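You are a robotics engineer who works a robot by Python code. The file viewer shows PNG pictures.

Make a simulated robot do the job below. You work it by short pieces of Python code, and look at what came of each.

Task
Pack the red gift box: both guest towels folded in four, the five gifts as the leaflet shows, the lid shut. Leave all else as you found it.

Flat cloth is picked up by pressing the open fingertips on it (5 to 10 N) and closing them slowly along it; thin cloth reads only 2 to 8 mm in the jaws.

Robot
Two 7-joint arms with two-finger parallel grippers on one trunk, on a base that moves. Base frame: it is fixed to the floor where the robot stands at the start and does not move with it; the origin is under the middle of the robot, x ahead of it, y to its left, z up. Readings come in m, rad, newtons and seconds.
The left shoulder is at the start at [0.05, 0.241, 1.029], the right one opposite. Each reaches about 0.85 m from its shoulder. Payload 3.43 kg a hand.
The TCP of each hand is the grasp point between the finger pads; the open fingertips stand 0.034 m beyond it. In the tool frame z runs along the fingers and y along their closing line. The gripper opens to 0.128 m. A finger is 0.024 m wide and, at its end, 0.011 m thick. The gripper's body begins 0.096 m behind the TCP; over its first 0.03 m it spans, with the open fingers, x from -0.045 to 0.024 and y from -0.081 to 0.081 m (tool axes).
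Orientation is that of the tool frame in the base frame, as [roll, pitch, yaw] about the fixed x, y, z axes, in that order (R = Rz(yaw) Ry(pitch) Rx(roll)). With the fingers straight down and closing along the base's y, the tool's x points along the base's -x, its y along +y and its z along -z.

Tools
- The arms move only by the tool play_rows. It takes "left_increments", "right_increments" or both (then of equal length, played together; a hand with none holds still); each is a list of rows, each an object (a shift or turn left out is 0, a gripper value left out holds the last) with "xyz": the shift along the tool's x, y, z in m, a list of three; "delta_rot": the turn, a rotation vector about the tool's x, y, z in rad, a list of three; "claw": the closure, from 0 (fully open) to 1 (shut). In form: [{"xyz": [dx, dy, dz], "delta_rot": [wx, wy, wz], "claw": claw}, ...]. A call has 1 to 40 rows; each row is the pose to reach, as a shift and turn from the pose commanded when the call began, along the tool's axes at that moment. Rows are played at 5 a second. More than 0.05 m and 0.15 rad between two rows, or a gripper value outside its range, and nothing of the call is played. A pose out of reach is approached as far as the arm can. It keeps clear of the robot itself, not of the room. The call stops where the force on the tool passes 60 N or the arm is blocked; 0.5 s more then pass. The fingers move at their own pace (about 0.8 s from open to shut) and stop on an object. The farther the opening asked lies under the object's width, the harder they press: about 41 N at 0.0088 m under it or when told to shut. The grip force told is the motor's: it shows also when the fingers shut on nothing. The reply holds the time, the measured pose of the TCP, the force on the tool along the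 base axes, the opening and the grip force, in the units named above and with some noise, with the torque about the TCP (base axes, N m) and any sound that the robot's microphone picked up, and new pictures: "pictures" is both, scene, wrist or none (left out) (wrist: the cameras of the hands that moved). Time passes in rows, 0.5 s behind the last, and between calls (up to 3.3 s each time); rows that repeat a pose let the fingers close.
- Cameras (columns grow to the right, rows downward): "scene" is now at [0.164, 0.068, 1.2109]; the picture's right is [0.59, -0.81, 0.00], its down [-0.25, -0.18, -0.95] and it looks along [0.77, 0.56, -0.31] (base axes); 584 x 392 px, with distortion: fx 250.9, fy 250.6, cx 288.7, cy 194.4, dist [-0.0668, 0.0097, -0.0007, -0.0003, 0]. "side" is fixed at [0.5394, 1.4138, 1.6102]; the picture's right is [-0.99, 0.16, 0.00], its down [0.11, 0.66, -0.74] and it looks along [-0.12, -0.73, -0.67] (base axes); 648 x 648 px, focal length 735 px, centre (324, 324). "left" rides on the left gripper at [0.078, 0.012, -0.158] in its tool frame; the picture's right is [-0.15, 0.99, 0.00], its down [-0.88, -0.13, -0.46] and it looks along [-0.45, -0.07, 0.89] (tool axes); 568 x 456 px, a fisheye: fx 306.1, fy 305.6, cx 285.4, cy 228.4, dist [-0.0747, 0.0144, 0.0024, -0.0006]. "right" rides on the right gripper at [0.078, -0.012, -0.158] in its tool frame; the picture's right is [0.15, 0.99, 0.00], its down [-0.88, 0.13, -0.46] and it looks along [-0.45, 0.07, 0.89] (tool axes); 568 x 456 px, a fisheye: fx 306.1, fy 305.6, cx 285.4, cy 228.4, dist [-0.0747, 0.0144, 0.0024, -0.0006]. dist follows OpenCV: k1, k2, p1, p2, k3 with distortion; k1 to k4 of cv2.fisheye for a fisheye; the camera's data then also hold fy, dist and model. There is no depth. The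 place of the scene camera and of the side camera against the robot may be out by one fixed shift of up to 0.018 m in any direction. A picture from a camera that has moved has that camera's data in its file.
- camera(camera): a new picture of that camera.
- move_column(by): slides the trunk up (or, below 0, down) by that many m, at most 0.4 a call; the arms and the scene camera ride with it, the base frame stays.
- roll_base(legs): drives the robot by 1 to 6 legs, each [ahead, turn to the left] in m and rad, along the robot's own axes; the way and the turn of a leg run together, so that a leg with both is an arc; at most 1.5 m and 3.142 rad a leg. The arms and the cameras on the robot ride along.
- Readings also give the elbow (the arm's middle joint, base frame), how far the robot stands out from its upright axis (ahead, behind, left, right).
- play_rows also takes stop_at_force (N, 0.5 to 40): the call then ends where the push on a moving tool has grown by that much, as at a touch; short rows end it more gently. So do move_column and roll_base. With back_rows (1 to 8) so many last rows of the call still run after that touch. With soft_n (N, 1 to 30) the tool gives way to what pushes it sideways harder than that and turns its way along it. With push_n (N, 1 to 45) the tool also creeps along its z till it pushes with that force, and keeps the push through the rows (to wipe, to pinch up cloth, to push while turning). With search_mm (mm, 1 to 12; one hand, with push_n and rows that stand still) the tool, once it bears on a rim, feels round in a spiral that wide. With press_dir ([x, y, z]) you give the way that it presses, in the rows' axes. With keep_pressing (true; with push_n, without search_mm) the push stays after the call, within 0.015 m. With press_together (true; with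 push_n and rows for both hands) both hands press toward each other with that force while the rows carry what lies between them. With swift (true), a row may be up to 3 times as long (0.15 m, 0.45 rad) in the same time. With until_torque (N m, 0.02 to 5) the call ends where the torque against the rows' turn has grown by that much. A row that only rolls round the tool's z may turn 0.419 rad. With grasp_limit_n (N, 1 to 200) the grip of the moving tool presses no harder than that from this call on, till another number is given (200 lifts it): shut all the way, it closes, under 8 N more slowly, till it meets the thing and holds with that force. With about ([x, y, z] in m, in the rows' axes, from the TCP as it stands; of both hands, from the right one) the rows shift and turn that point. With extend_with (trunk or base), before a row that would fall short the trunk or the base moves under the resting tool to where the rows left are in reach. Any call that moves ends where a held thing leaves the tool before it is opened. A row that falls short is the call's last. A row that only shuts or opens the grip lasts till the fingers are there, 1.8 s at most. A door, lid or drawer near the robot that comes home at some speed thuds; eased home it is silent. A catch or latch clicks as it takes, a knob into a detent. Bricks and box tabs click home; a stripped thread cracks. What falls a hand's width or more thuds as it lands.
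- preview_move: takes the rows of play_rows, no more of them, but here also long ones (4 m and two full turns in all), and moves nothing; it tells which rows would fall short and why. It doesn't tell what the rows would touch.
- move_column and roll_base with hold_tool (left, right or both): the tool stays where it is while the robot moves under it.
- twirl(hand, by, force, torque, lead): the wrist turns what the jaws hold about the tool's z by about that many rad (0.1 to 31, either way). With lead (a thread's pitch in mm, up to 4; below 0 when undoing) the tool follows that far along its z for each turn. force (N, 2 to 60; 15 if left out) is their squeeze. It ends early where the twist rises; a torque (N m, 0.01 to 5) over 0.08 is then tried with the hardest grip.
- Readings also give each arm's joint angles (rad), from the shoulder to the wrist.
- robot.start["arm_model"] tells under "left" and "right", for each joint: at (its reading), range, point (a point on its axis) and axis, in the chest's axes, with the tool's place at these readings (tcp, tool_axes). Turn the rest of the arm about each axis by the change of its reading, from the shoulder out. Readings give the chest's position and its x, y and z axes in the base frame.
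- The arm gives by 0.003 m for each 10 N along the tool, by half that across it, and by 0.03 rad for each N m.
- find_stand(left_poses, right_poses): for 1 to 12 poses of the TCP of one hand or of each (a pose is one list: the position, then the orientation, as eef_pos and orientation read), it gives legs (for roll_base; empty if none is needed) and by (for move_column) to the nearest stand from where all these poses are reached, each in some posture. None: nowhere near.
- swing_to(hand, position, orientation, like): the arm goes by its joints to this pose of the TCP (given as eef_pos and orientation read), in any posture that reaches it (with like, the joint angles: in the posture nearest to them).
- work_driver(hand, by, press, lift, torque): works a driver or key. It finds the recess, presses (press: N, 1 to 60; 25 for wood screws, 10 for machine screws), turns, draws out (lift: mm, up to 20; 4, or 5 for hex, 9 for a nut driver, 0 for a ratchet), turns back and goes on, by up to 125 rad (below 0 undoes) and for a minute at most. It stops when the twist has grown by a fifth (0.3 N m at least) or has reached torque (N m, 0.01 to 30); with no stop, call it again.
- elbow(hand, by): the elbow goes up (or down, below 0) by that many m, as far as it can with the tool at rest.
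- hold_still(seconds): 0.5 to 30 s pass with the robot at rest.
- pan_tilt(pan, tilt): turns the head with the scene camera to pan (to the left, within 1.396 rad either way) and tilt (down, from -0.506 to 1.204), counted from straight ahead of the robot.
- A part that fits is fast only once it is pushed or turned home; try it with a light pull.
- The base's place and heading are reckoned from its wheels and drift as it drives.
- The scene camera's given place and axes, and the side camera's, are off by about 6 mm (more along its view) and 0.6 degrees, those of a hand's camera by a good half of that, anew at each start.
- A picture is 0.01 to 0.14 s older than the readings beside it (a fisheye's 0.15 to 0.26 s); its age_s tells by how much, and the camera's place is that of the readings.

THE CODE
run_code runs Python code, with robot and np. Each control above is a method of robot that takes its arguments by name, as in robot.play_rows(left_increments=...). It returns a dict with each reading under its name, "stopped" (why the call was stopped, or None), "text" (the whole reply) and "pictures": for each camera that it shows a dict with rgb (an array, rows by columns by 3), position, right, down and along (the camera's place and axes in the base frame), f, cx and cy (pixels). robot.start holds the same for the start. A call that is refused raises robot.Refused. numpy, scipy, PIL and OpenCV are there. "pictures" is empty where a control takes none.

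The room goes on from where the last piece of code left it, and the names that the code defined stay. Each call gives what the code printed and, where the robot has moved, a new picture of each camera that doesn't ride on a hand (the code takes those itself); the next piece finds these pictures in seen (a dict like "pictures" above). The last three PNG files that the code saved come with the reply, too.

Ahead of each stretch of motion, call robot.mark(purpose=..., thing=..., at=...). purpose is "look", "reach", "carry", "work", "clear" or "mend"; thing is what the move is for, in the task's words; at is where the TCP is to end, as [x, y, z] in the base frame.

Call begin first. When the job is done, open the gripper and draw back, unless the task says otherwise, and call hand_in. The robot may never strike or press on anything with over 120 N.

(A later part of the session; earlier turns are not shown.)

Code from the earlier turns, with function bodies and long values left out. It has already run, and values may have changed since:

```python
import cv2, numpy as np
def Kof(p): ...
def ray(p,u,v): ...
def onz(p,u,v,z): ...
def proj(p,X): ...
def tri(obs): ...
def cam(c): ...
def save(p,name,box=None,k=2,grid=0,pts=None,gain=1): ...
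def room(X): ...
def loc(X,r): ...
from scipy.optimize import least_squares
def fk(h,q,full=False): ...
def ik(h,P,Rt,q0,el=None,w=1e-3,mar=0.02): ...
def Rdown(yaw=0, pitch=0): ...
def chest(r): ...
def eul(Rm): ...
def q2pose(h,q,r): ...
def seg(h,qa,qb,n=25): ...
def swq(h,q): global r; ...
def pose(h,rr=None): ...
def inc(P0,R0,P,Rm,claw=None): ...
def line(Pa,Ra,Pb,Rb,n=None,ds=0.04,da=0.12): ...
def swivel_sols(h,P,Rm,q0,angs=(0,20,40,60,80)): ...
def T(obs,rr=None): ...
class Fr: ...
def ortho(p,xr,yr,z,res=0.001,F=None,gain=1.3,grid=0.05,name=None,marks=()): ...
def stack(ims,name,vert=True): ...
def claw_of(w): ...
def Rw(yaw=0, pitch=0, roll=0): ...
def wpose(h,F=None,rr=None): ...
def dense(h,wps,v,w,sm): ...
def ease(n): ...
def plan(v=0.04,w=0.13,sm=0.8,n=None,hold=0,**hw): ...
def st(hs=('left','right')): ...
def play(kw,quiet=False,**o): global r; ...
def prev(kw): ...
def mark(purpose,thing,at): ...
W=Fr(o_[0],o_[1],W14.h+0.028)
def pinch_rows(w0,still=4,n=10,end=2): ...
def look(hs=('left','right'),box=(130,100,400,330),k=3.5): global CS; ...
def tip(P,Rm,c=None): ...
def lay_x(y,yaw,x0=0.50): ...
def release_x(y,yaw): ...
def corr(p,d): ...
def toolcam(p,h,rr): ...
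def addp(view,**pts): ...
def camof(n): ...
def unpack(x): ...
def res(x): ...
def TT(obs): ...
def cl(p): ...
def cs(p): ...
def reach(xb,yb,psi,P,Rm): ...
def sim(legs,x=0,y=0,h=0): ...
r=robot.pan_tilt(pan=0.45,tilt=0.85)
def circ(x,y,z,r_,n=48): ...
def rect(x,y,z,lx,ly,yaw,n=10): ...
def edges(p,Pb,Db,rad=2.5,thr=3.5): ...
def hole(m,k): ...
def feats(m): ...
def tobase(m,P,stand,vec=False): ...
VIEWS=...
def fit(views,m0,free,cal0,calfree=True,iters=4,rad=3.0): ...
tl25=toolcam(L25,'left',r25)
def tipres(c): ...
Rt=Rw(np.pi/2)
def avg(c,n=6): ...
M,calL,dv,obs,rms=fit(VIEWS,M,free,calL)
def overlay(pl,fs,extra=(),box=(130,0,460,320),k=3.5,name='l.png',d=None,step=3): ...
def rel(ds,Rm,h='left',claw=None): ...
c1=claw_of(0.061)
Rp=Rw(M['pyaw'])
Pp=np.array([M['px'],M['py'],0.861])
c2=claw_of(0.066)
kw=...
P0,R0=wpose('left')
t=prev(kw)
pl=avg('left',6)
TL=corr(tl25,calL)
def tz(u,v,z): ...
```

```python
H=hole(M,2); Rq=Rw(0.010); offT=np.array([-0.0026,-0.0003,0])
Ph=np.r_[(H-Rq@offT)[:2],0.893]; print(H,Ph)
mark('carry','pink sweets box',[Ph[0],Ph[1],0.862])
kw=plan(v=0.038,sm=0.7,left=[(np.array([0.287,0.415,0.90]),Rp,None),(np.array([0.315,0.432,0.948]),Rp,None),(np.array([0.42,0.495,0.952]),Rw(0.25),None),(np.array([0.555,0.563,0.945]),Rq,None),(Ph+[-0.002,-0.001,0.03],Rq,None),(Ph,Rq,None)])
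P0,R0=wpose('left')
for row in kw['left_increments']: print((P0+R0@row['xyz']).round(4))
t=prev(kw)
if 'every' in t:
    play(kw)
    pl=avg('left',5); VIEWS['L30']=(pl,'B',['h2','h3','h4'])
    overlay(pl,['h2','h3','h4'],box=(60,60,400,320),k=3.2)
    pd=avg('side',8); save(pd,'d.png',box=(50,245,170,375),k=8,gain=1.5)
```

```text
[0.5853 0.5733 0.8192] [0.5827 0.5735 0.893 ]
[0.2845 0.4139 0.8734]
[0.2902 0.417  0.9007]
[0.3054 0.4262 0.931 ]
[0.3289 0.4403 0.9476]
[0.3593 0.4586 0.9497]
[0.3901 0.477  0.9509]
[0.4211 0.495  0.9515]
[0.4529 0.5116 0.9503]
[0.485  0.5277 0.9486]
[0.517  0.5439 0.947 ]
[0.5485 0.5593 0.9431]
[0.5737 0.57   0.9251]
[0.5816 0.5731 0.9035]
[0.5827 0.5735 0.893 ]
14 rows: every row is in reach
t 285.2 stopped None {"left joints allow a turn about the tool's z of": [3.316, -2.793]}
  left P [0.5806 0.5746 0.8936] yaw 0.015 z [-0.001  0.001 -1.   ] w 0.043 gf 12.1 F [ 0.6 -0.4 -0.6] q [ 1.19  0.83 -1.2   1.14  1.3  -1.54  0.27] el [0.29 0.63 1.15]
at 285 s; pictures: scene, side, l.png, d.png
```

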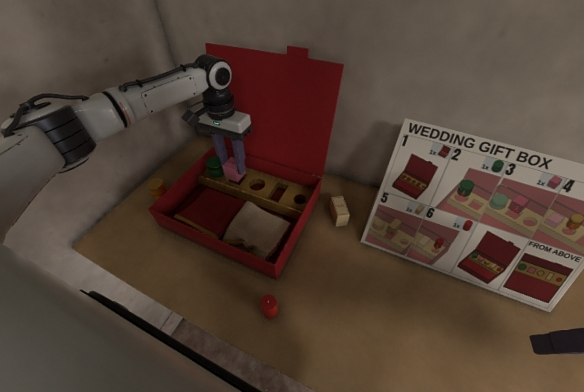

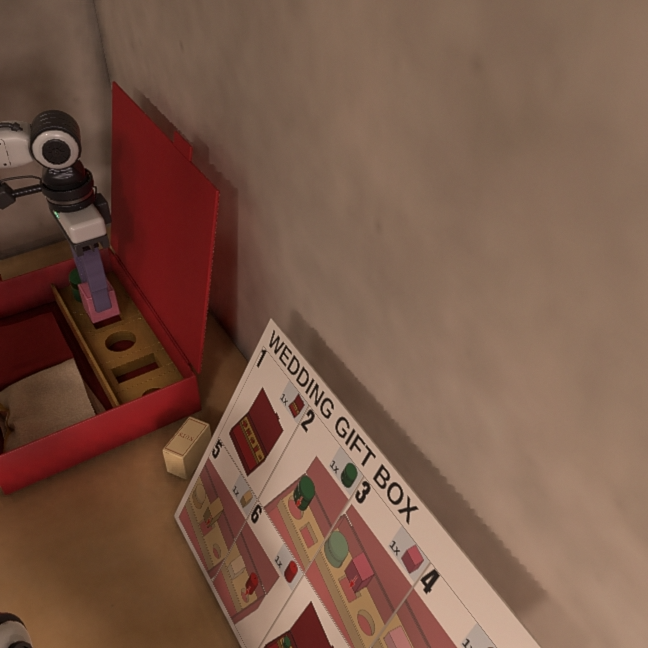

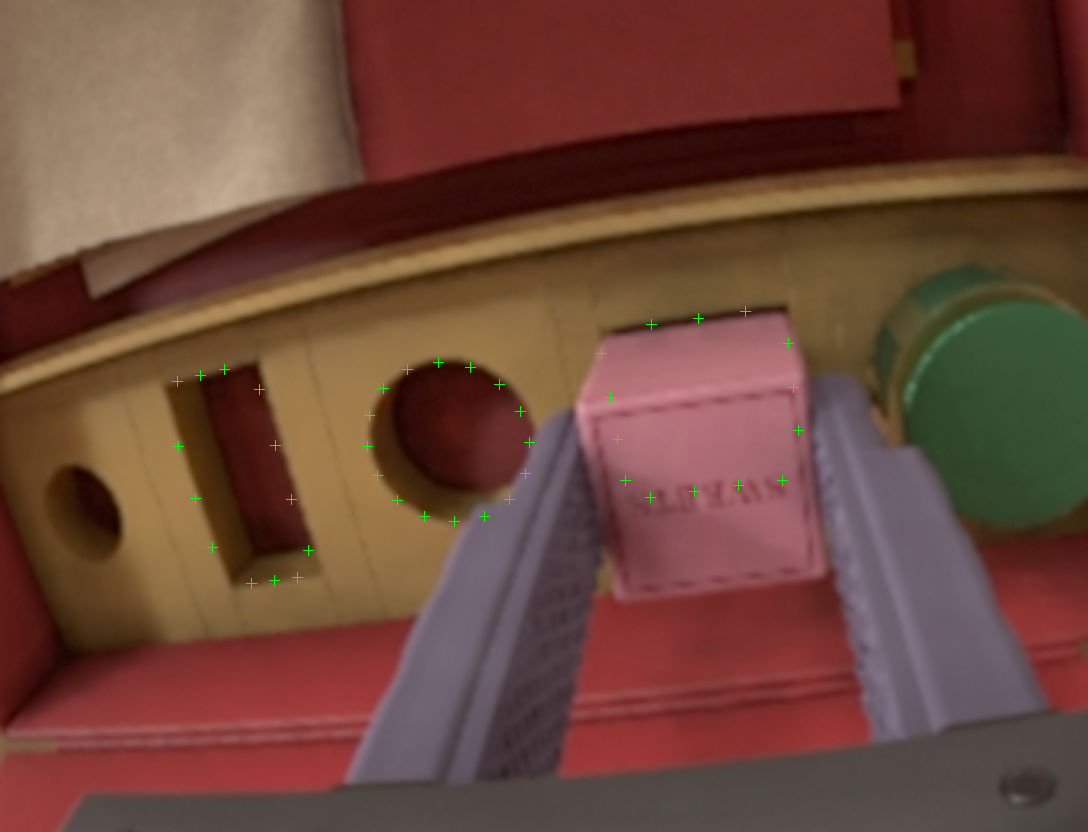

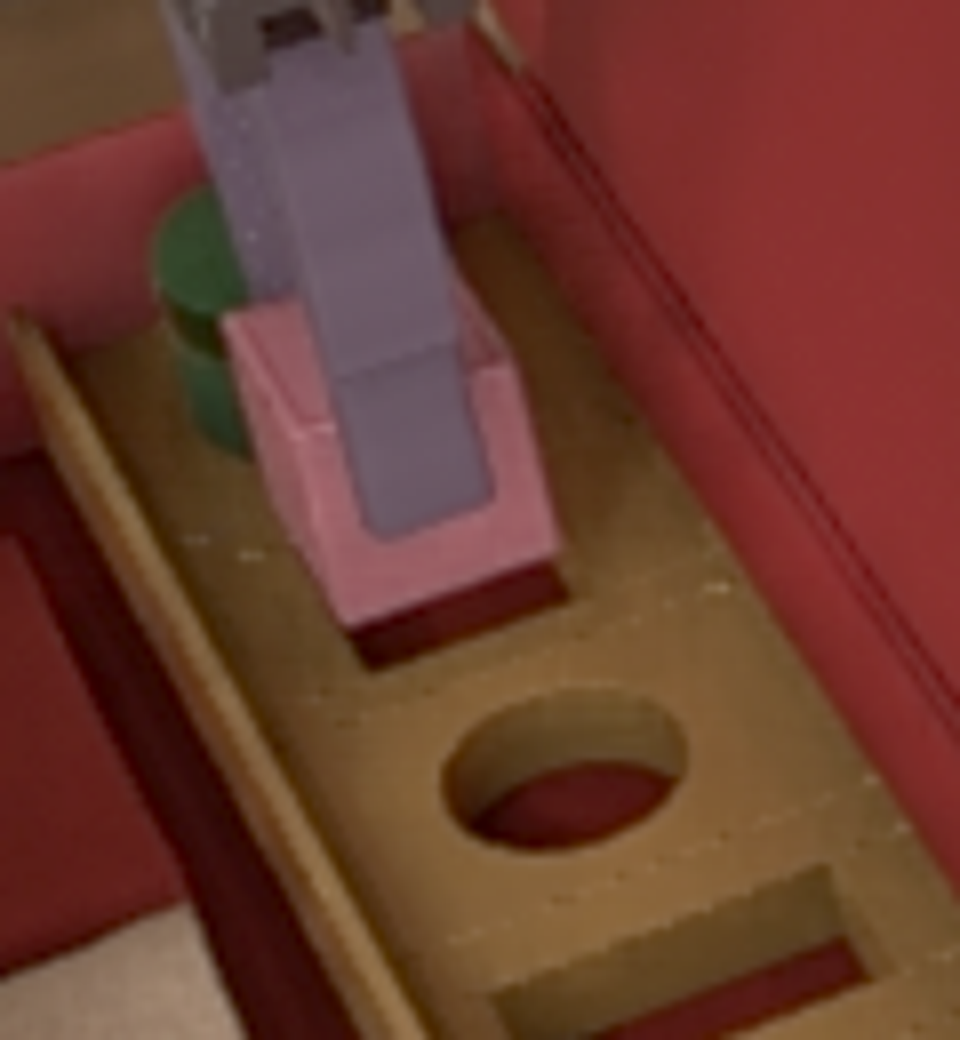

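```python
def inview(pl,fs,m=None,iters=3):
    # pose correction of one view from the known holes
    m=m or M; F=feats(m); d=np.zeros(6)
    for it in range(iters):
        q=corr(corr(pl,calL),d); ob=[]
        for f in fs:
            e,nr,g=edges(q,W.b(F[f][0]),F[f][1]@W.R.T,rad=3 if it<1 else 1.8); ob.append((f,e[g],nr[g],g))
        def rs(x):
            Q=corr(corr(pl,calL),x)
            return np.concatenate([((proj(Q,W.b(F[f][0][g]))-e)*nr).sum(1)/0.5 for f,e,nr,g in ob if g.any()]+[x/np.r_[[0.0012]*3,[0.002]*3]])
        d=least_squares(rs,d,loss='soft_l1',x_scale=1e-3).x
    return d,[(f,int(g.sum())) for f,e,nr,g in ob]
def toolpose(q):
    # tool pose in W from a corrected camera
    Mc=np.stack([q['right'],q['down'],q['along']],1); Mt=np.stack([TL['right'],TL['down'],TL['along']],1)
    Rb=Mc@Mt.T; Pb=np.array(q['position'])-Rb@TL['position']; return W.w(Pb),W.R.T@Rb
d,n=inview(pl,['h3','h4','h5']); print((d*1000).round(2),n)
for q in [corr(pl,calL),corr(corr(pl,calL),d)]:
    P,Rm=toolpose(q); print(P.round(4),'yaw',np.arctan2(-Rm[1,0],-Rm[0,0]).round(4),Rm[:,2].round(4),'bottom centre',(P+Rm@[-0.0026,-0.0003,0.0591]).round(4))
save(pl,'l.png',box=(220,140,340,270),k=8,gain=1.4,grid=10)
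```

```text
[-0.43  0.3   1.15  0.57 -6.33  2.05] [('h3', 35), ('h4', 40), ('h5', 32)]
[0.5789 0.5753 0.8931] yaw 0.0136 [-0.002  -0.0012 -1.    ] bottom centre [0.5814 0.5749 0.834 ]
[0.5794 0.5737 0.8922] yaw 0.0089 [-0.0032 -0.0058 -1.    ] bottom centre [0.5818 0.5731 0.8331]
at 285 s; pictures: l.png
```

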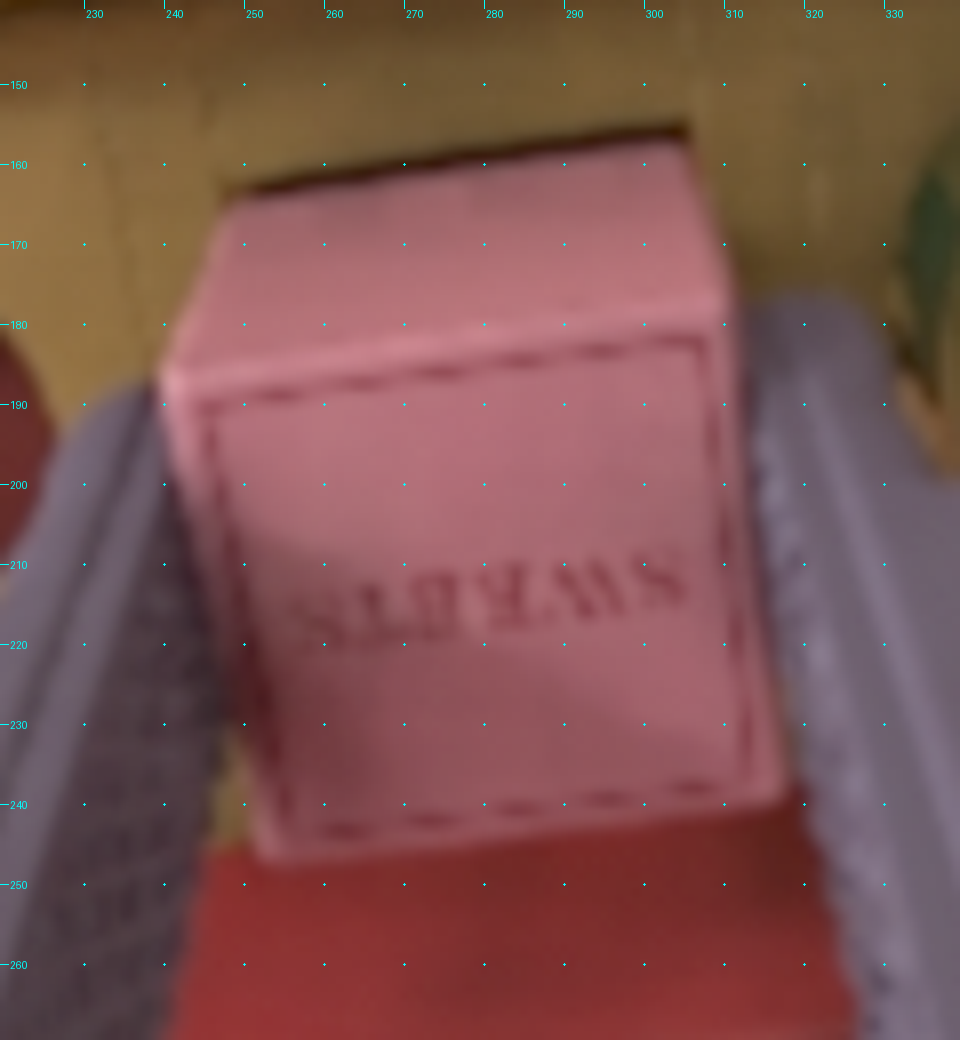

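```python
print([tz(u,v,0.0726).round(4) for u,v in [(247.5,162.6),(305.7,154.4)]],[tz(u,v,0.0591).round(4) for u,v in [(247.5,164.8),(305,156.6)]])
kw=rel([(0.002,-0.0002,-0.003),(0.0031,-0.0003,-0.008)],Rq)
play(kw)
pl=avg('left',5)
d,n=inview(pl,['h3','h4','h5']); print((d*1000).round(2),n)
for q in [corr(pl,calL),corr(corr(pl,calL),d)]:
    P,Rm=toolpose(q); print(P.round(4),'yaw',np.arctan2(-Rm[1,0],-Rm[0,0]).round(4),Rm[:,2].round(4),'bottom centre',(P+Rm@[-0.0026,-0.0003,0.0591]).round(4))
save(pl,'l.png',box=(220,140,340,270),k=8,gain=1.4,grid=10)
pd=avg('side',8); save(pd,'d.png',box=(70,275,150,355),k=12,gain=1.5)
```

```text
[array([ 0.0173, -0.0236,  0.0726]), array([0.0173, 0.0219, 0.0726])] [array([ 0.0189, -0.0218,  0.0591]), array([0.019 , 0.0206, 0.0591])]
t 285.9 stopped None {"left joints allow a turn about the tool's z of": [3.142, -2.793]}
  left P [0.584  0.574  0.8865] yaw 0.015 z [ 0.001  0.003 -1.   ] w 0.043 gf 12.5 F [ 0.1  0.2 -1.1] q [ 1.18  0.81 -1.2   1.11  1.3  -1.52  0.26] el [0.29 0.63 1.14]
[-0.02  1.31 -0.09 -0.24 -8.55  0.97] [('h3', 38), ('h4', 40), ('h5', 30)]
[0.5816 0.5758 0.8842] yaw 0.0148 [-0.0028  0.0015 -1.    ] bottom centre [0.584  0.5757 0.8251]
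[0.5825 0.5742 0.8849] yaw 0.01 [-0.0035 -0.0057 -1.    ] bottom centre [0.5849 0.5736 0.8258]
at 286 s; pictures: scene, side, l.png, d.png
```

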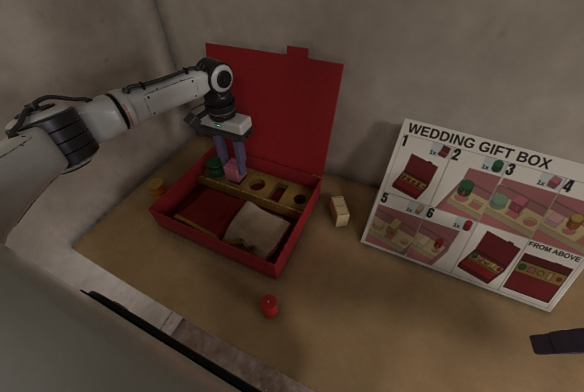

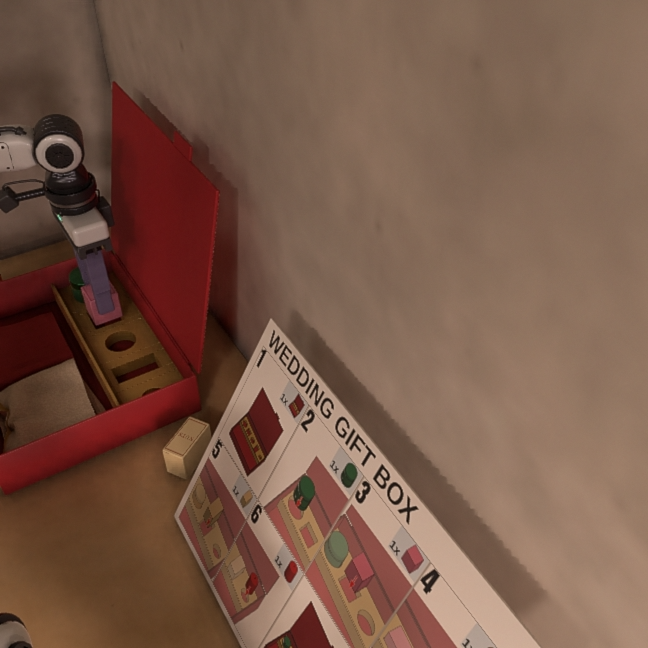

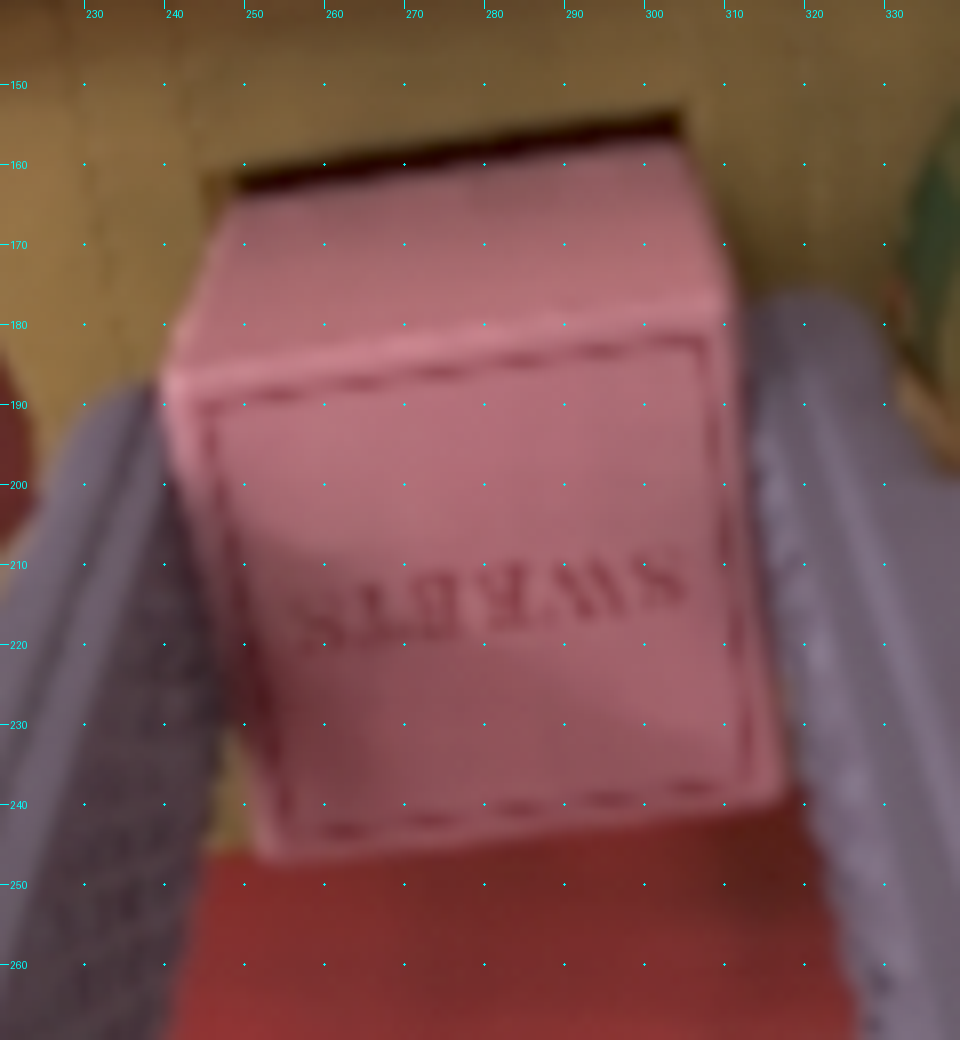

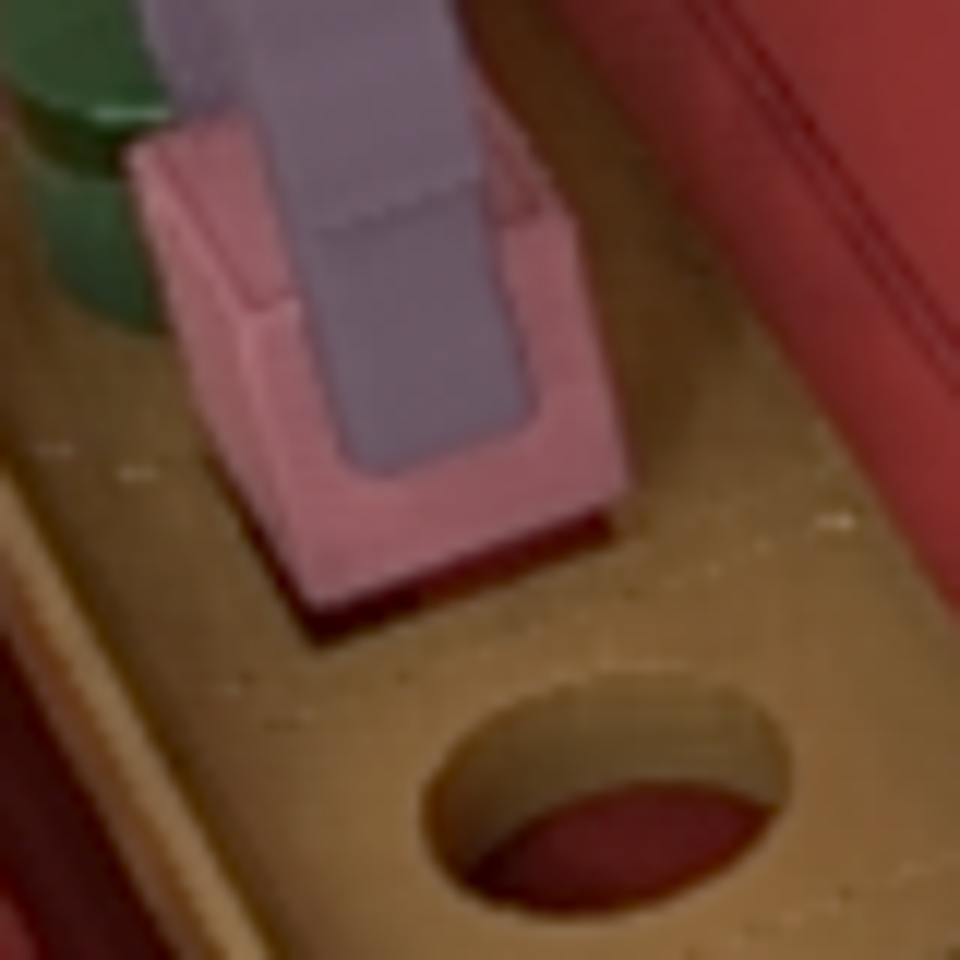

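```python
kw=rel([(0,-0.0008,-0.002),(0,-0.0008,-0.007),(0,-0.0008,-0.013),(0,-0.0008,-0.019),(0,-0.0008,-0.023),(0,-0.0008,-0.026),(0,-0.0008,-0.028)],Rq)
play(kw,stop_at_force=3)
pl=avg('left',3); save(pl,'l.png',box=(160,100,400,300),k=4,gain=1.5)
pd=avg('side',6); save(pd,'d.png',box=(50,245,170,375),k=7,gain=1.5)
```

```text
t 287.9 stopped stopped in row 7 (left hand): the force on the tool changed by as much as was asked; the commanded pose now lies on the row's line, as far along as the tool got {"left joints allow a turn about the tool's z of": [3.142, -2.793], 'stopped in row 7 (left hand)': "the force on the tool changed by as much as was asked; the commanded pose now lies on the row's line, as far along as the tool got"}
  left P [0.5842 0.5722 0.8645] yaw 0.015 z [ 0.001  0.003 -1.   ] w 0.043 gf 12.3 F [-0.9  0.4  0.5] q [ 1.17  0.8  -1.24  1.08  1.31 -1.47  0.26] el [0.29 0.63 1.13]
at 288 s; pictures: scene, side, l.png, d.png
```

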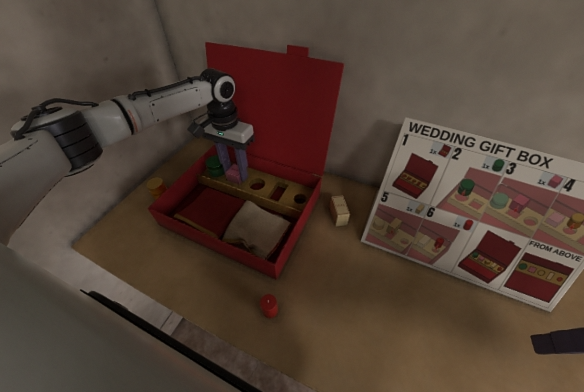

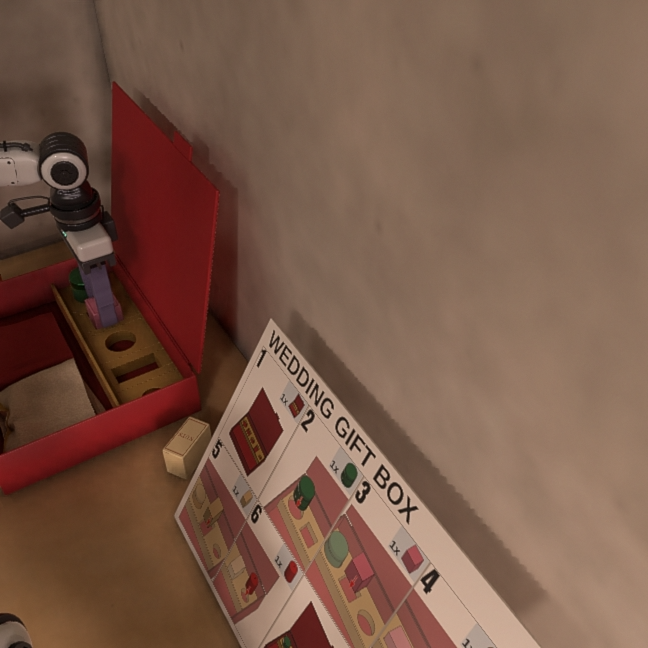

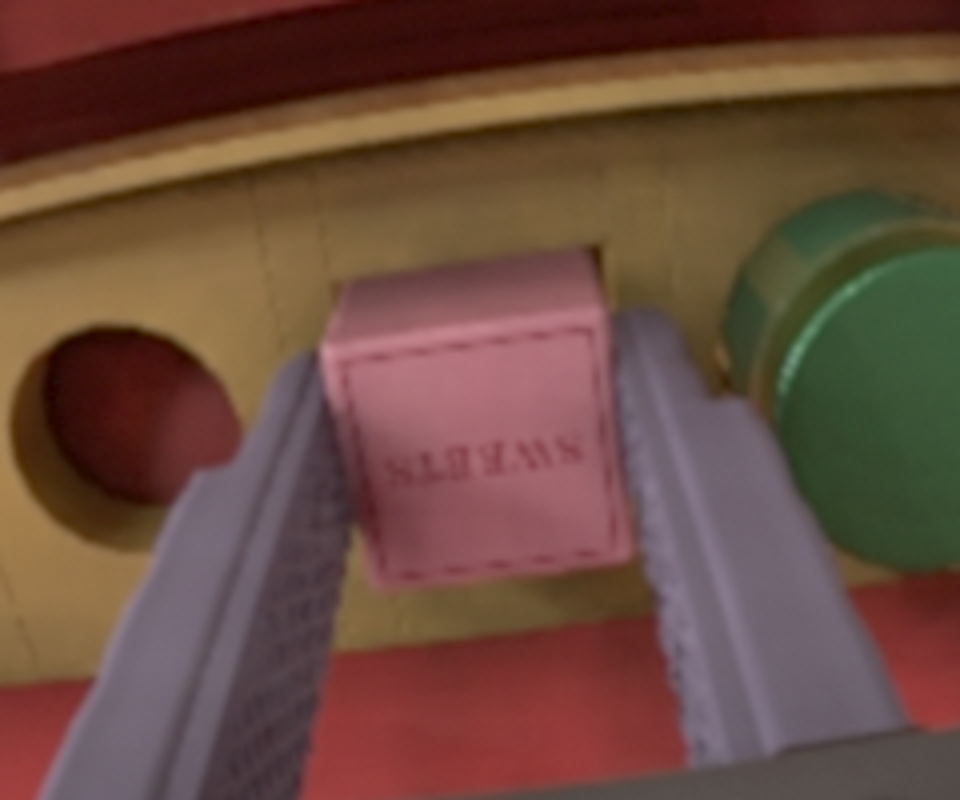

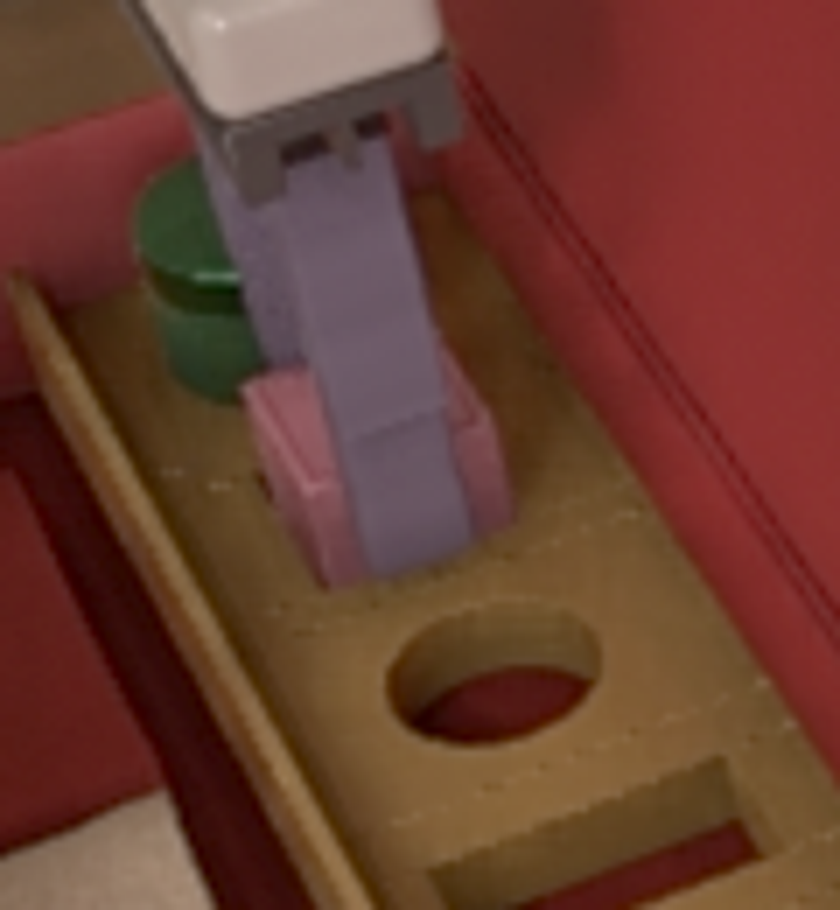

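```python
mark('clear','pink sweets box',[0.583,0.572,0.92])
kw=rel([(0,0,0),(0,0,0),(0,0,0),(0,0,0.008),(0,0,0.028),(-0.003,0,0.053)],Rq,claw=claw_of(0.050))
play(kw)
pl=avg('left',4); VIEWS['L31']=(pl,'B',['h3','h4','h5']); save(pl,'l0.png',box=(60,60,460,300),k=2.5,gain=1.5)
Pj=np.array([0.446,0.7475,0.866]); Rj=Rw(0.01)
mark('reach','yellow jar',Pj)
kw=plan(v=0.038,sm=0.7,left=[(np.array([0.565,0.592,0.934]),Rj,claw_of(0.064)),(np.array([0.465,0.725,0.936]),Rj,None),(Pj+[0,0,0.055],Rj,None),(Pj+[0,0,0.025],Rj,None),(Pj,Rj,None)])
P0,R0=wpose('left')
for row in kw['left_increments']: print((P0+R0@row['xyz']).round(4))
t=prev(kw)
if 'every' in t and r['left_gripper_width']>0.048:
    play(kw)
    pl=avg('left',4); VIEWS['L32']=(pl,'B',['jar'])
    overlay(pl,['jar'],box=(150,60,450,320))
```

```text
t 290.0 stopped None {"left joints allow a turn about the tool's z of": [3.316, -2.793]}
  left P [0.5806 0.5732 0.9157] yaw 0.016 z [ 0.002  0.002 -1.   ] w 0.0499 gf 0.0 F [ 0.2  0.5 -0.2] q [ 1.24  0.84 -1.21  1.17  1.32 -1.58  0.29] el [0.29 0.64 1.15]
[0.5734 0.5819 0.9235]
[0.5581 0.6014 0.9328]
[0.5374 0.6287 0.9346]
[0.5165 0.6565 0.935 ]
[0.4956 0.6843 0.9354]
[0.4748 0.7119 0.9353]
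[0.4552 0.7366 0.9265]
[0.4462 0.7472 0.9005]
[0.446  0.7475 0.8764]
[0.446  0.7475 0.866 ]
10 rows: every row is in reach
t 292.4 stopped None {"left joints allow a turn about the tool's z of": [2.967, -2.967]}
  left P [0.448  0.7477 0.8684] yaw 0.007 z [-0.004 -0.003 -1.   ] w 0.0642 gf 0.1 F [-1.   0.4 -1.3] q [ 1.03  1.33 -1.26  1.29  1.51 -1.34 -0.05] el [0.16 0.71 1.18]
at 292 s; pictures: scene, side, l0.png, l.png
```

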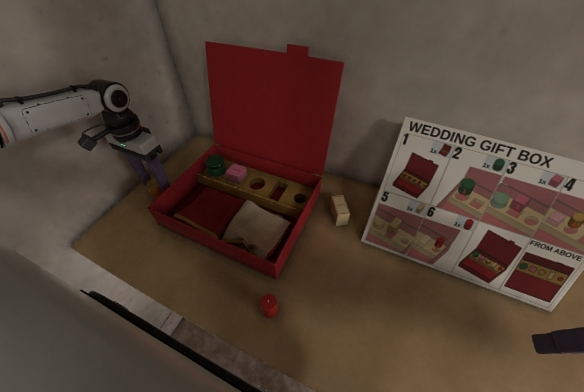

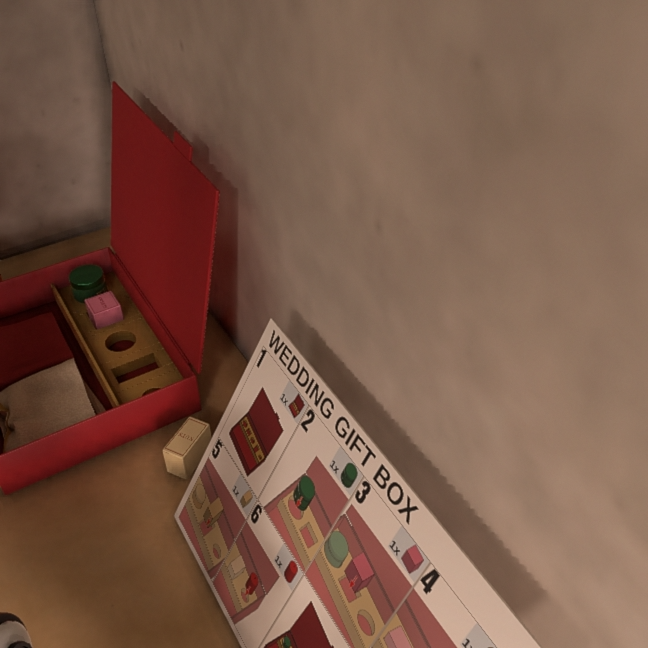

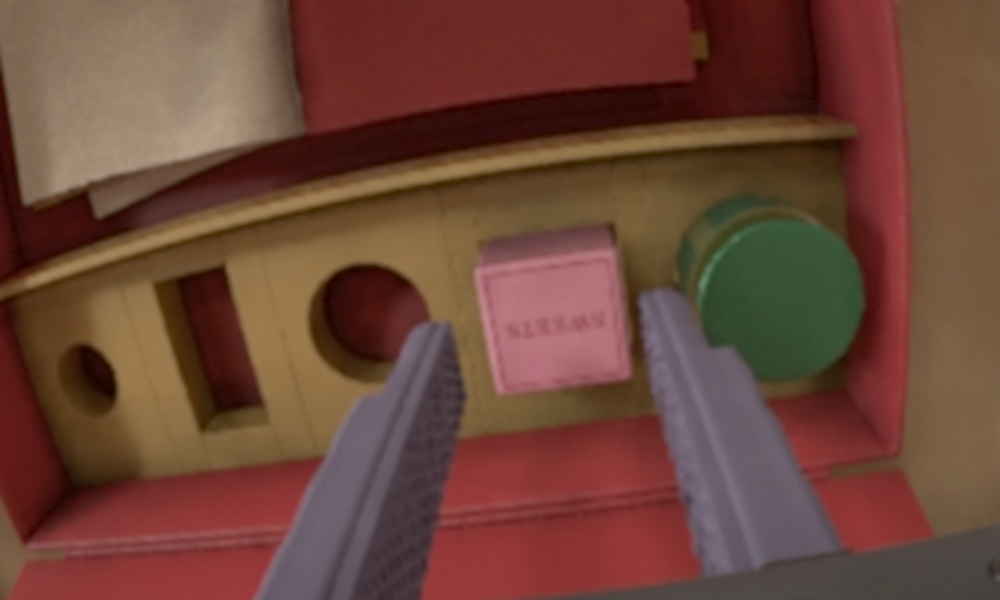

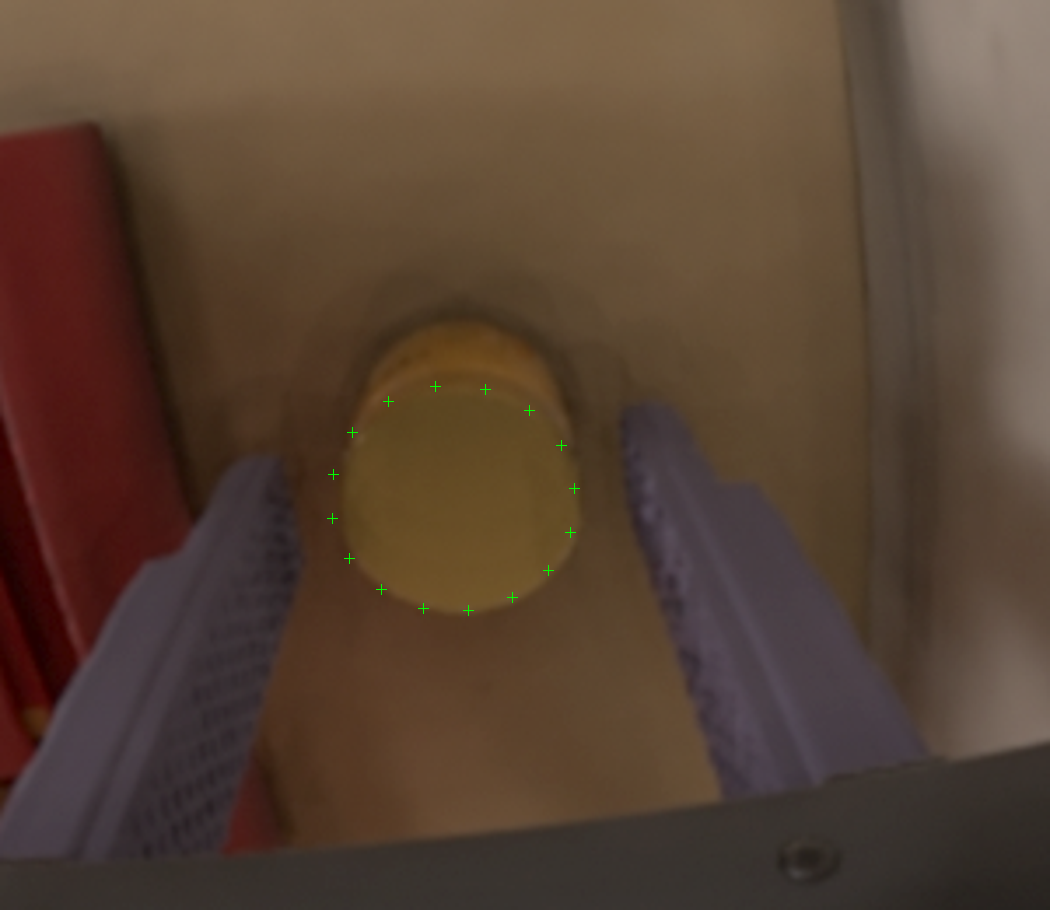

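```python
b=tz(282,151.4,0.068); f=tz(283,235,0.016); print(b,f)
dx=-float(np.clip(b[0]-0.0213,-0.004,0.004)); print(dx)
kw=rel([(dx,0,-0.002),(dx,0,-0.002)],Rj); kw['left_increments'][1]['claw']=1.0
play(kw,grasp_limit_n=15)
pl=avg('left',6); JR=pl; JRpose=wpose('left')
save(pl,'l.png',box=(220,130,340,260),k=8,gain=1.6,grid=10)
```

```text
[0.0232 0.0043 0.068 ] [-0.0197 -0.001   0.016 ]
-0.0018794499366199466
t 294.8 stopped None {"left joints allow a turn about the tool's z of": [2.967, -2.967]}
  left P [0.4454 0.7467 0.8661] yaw 0.005 z [-0.004 -0.003 -1.   ] w 0.0433 gf 11.8 F [-0.5  0.2 -0.4] q [ 1.03  1.34 -1.26  1.3   1.51 -1.33 -0.04] el [0.16 0.71 1.18]
at 295 s; pictures: scene, side, l.png
```

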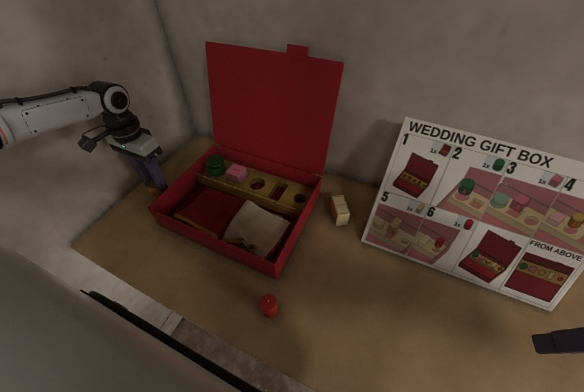

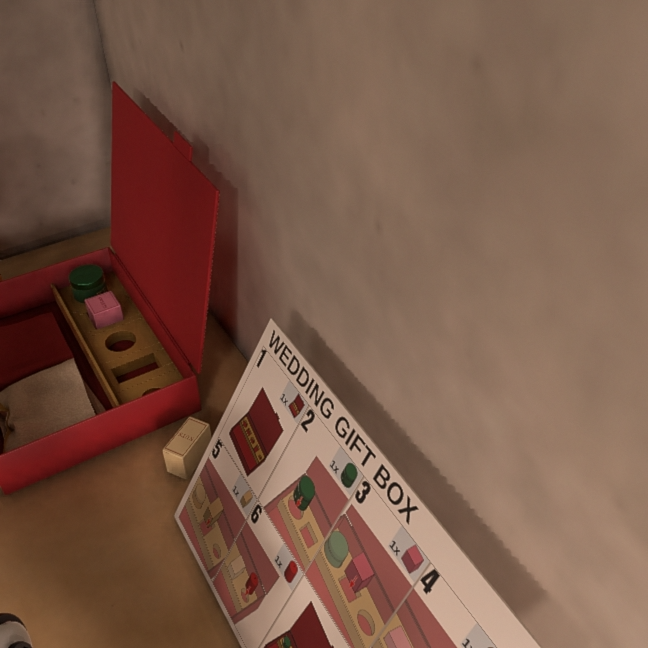

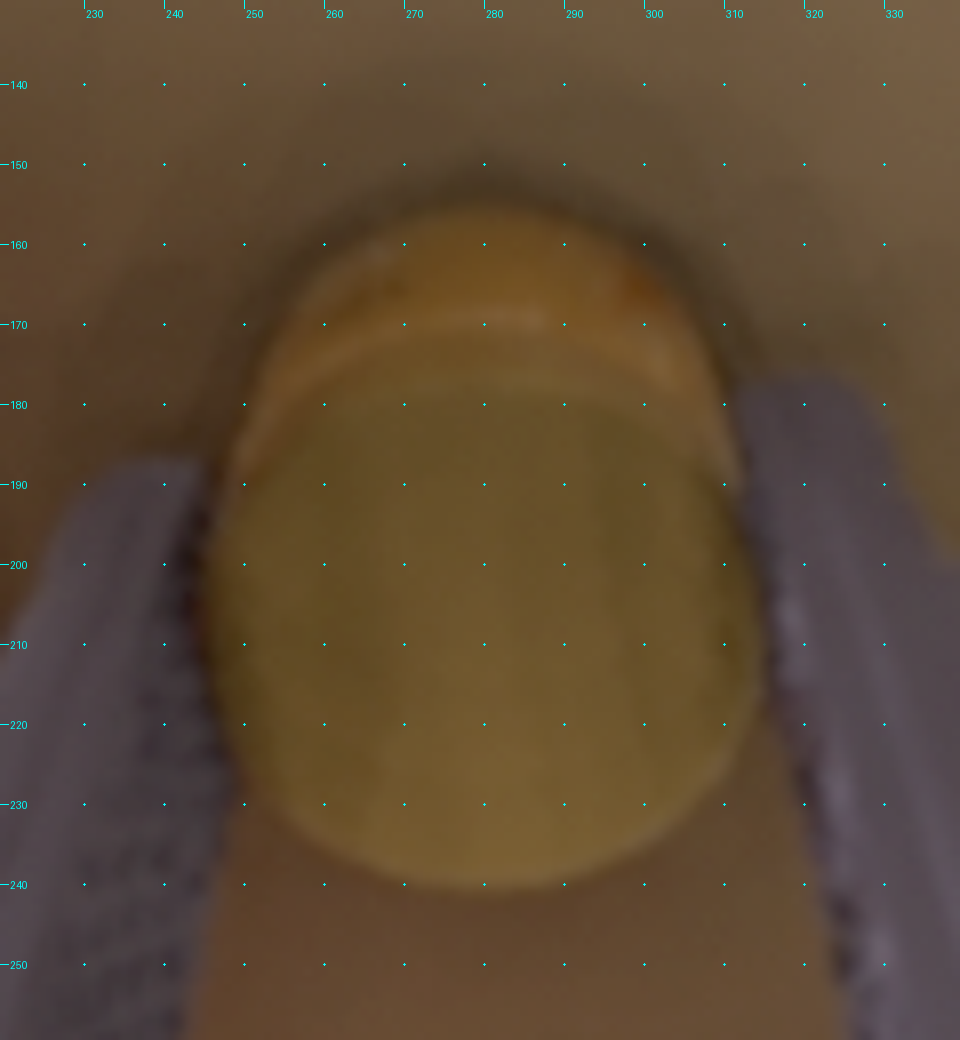

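```python
zb=0.066
pts=np.array([tz(u,v,zb) for u,v in [(258,165.3),(265,158.7),(272,155.8),(280,154.7),(288,155.6),(296,159.3),(302,164.3)]])
def cfit(pts,r0):
    s=least_squares(lambda x:np.hypot(pts[:,0]-x[0],pts[:,1]-x[1])-r0,[0,0]); return s.x,s.fun
cj,e=cfit(pts,0.0215); print(cj,e.round(4))
H=hole(M,3); offT=np.array([cj[0],-0.0003,0])
Ph=np.r_[(H-Rq@offT)[:2],0.896]+[0.0012,-0.0005,0]; print(H,Ph)
mark('carry','yellow jar',[Ph[0],Ph[1],0.869])
kw=plan(v=0.038,sm=0.7,left=[(np.array([0.446,0.746,0.915]),Rj,None),(np.array([0.457,0.725,0.957]),Rj,None),(np.array([0.567,0.533,0.952]),Rq,None),(Ph+[-0.001,0.001,0.03],Rq,None),(Ph,Rq,None)])
P0,R0=wpose('left')
for row in kw['left_increments']: print((P0+R0@row['xyz']).round(4))
t=prev(kw)
if 'every' in t:
    play(kw)
    pl=avg('left',6)
    d,n=inview(pl,['h4','h5']); print((d*1000).round(2),n)
    for q in [corr(pl,calL),corr(corr(pl,calL),d)]:
        P,Rm=toolpose(q); print(P.round(4),'bottom centre',(P+Rm@[cj[0],cj[1],zb]).round(4))
    save(pl,'l.png',box=(220,130,340,260),k=8,gain=1.4,grid=10)
    pd=avg('side',8); save(pd,'d.png',box=(80,290,160,370),k=12,gain=1.5)
```

```text
[ 0.     -0.0003] [-0.0001  0.0001  0.     -0.0001  0.     -0.0001  0.    ]
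[0.586  0.5051 0.8192] [0.5872 0.5049 0.896 ]
[0.4456 0.7465 0.8801]
[0.4467 0.7446 0.9075]
[0.4525 0.7337 0.9389]
[0.4646 0.7118 0.9554]
[0.4815 0.6822 0.9559]
[0.4989 0.6519 0.9551]
[0.5162 0.6217 0.9543]
[0.5335 0.5914 0.9535]
[0.5509 0.5611 0.9527]
[0.5679 0.5327 0.9472]
[0.5821 0.5118 0.9273]
[0.5867 0.5056 0.9063]
[0.5872 0.5049 0.896 ]
13 rows: every row is in reach
t 297.9 stopped None {"left joints allow a turn about the tool's z of": [3.316, -2.618]}
  left P [0.5858 0.5043 0.8954] yaw 0.006 z [ 0.005  0.003 -1.   ] w 0.0433 gf 12.0 F [ 0.6  0.3 -0.5] q [ 1.19  0.74 -1.21  1.22  1.27 -1.57  0.44] el [0.31 0.61 1.14]
[-1.99 -0.41  1.08  0.58 -1.83  2.25] [('h4', 29), ('h5', 32)]
[0.5848 0.5071 0.8925] bottom centre [0.5849 0.5071 0.8265]
[0.5845 0.5049 0.8913] bottom centre [0.5846 0.5048 0.8253]
at 298 s; pictures: scene, side, l.png, d.png
```

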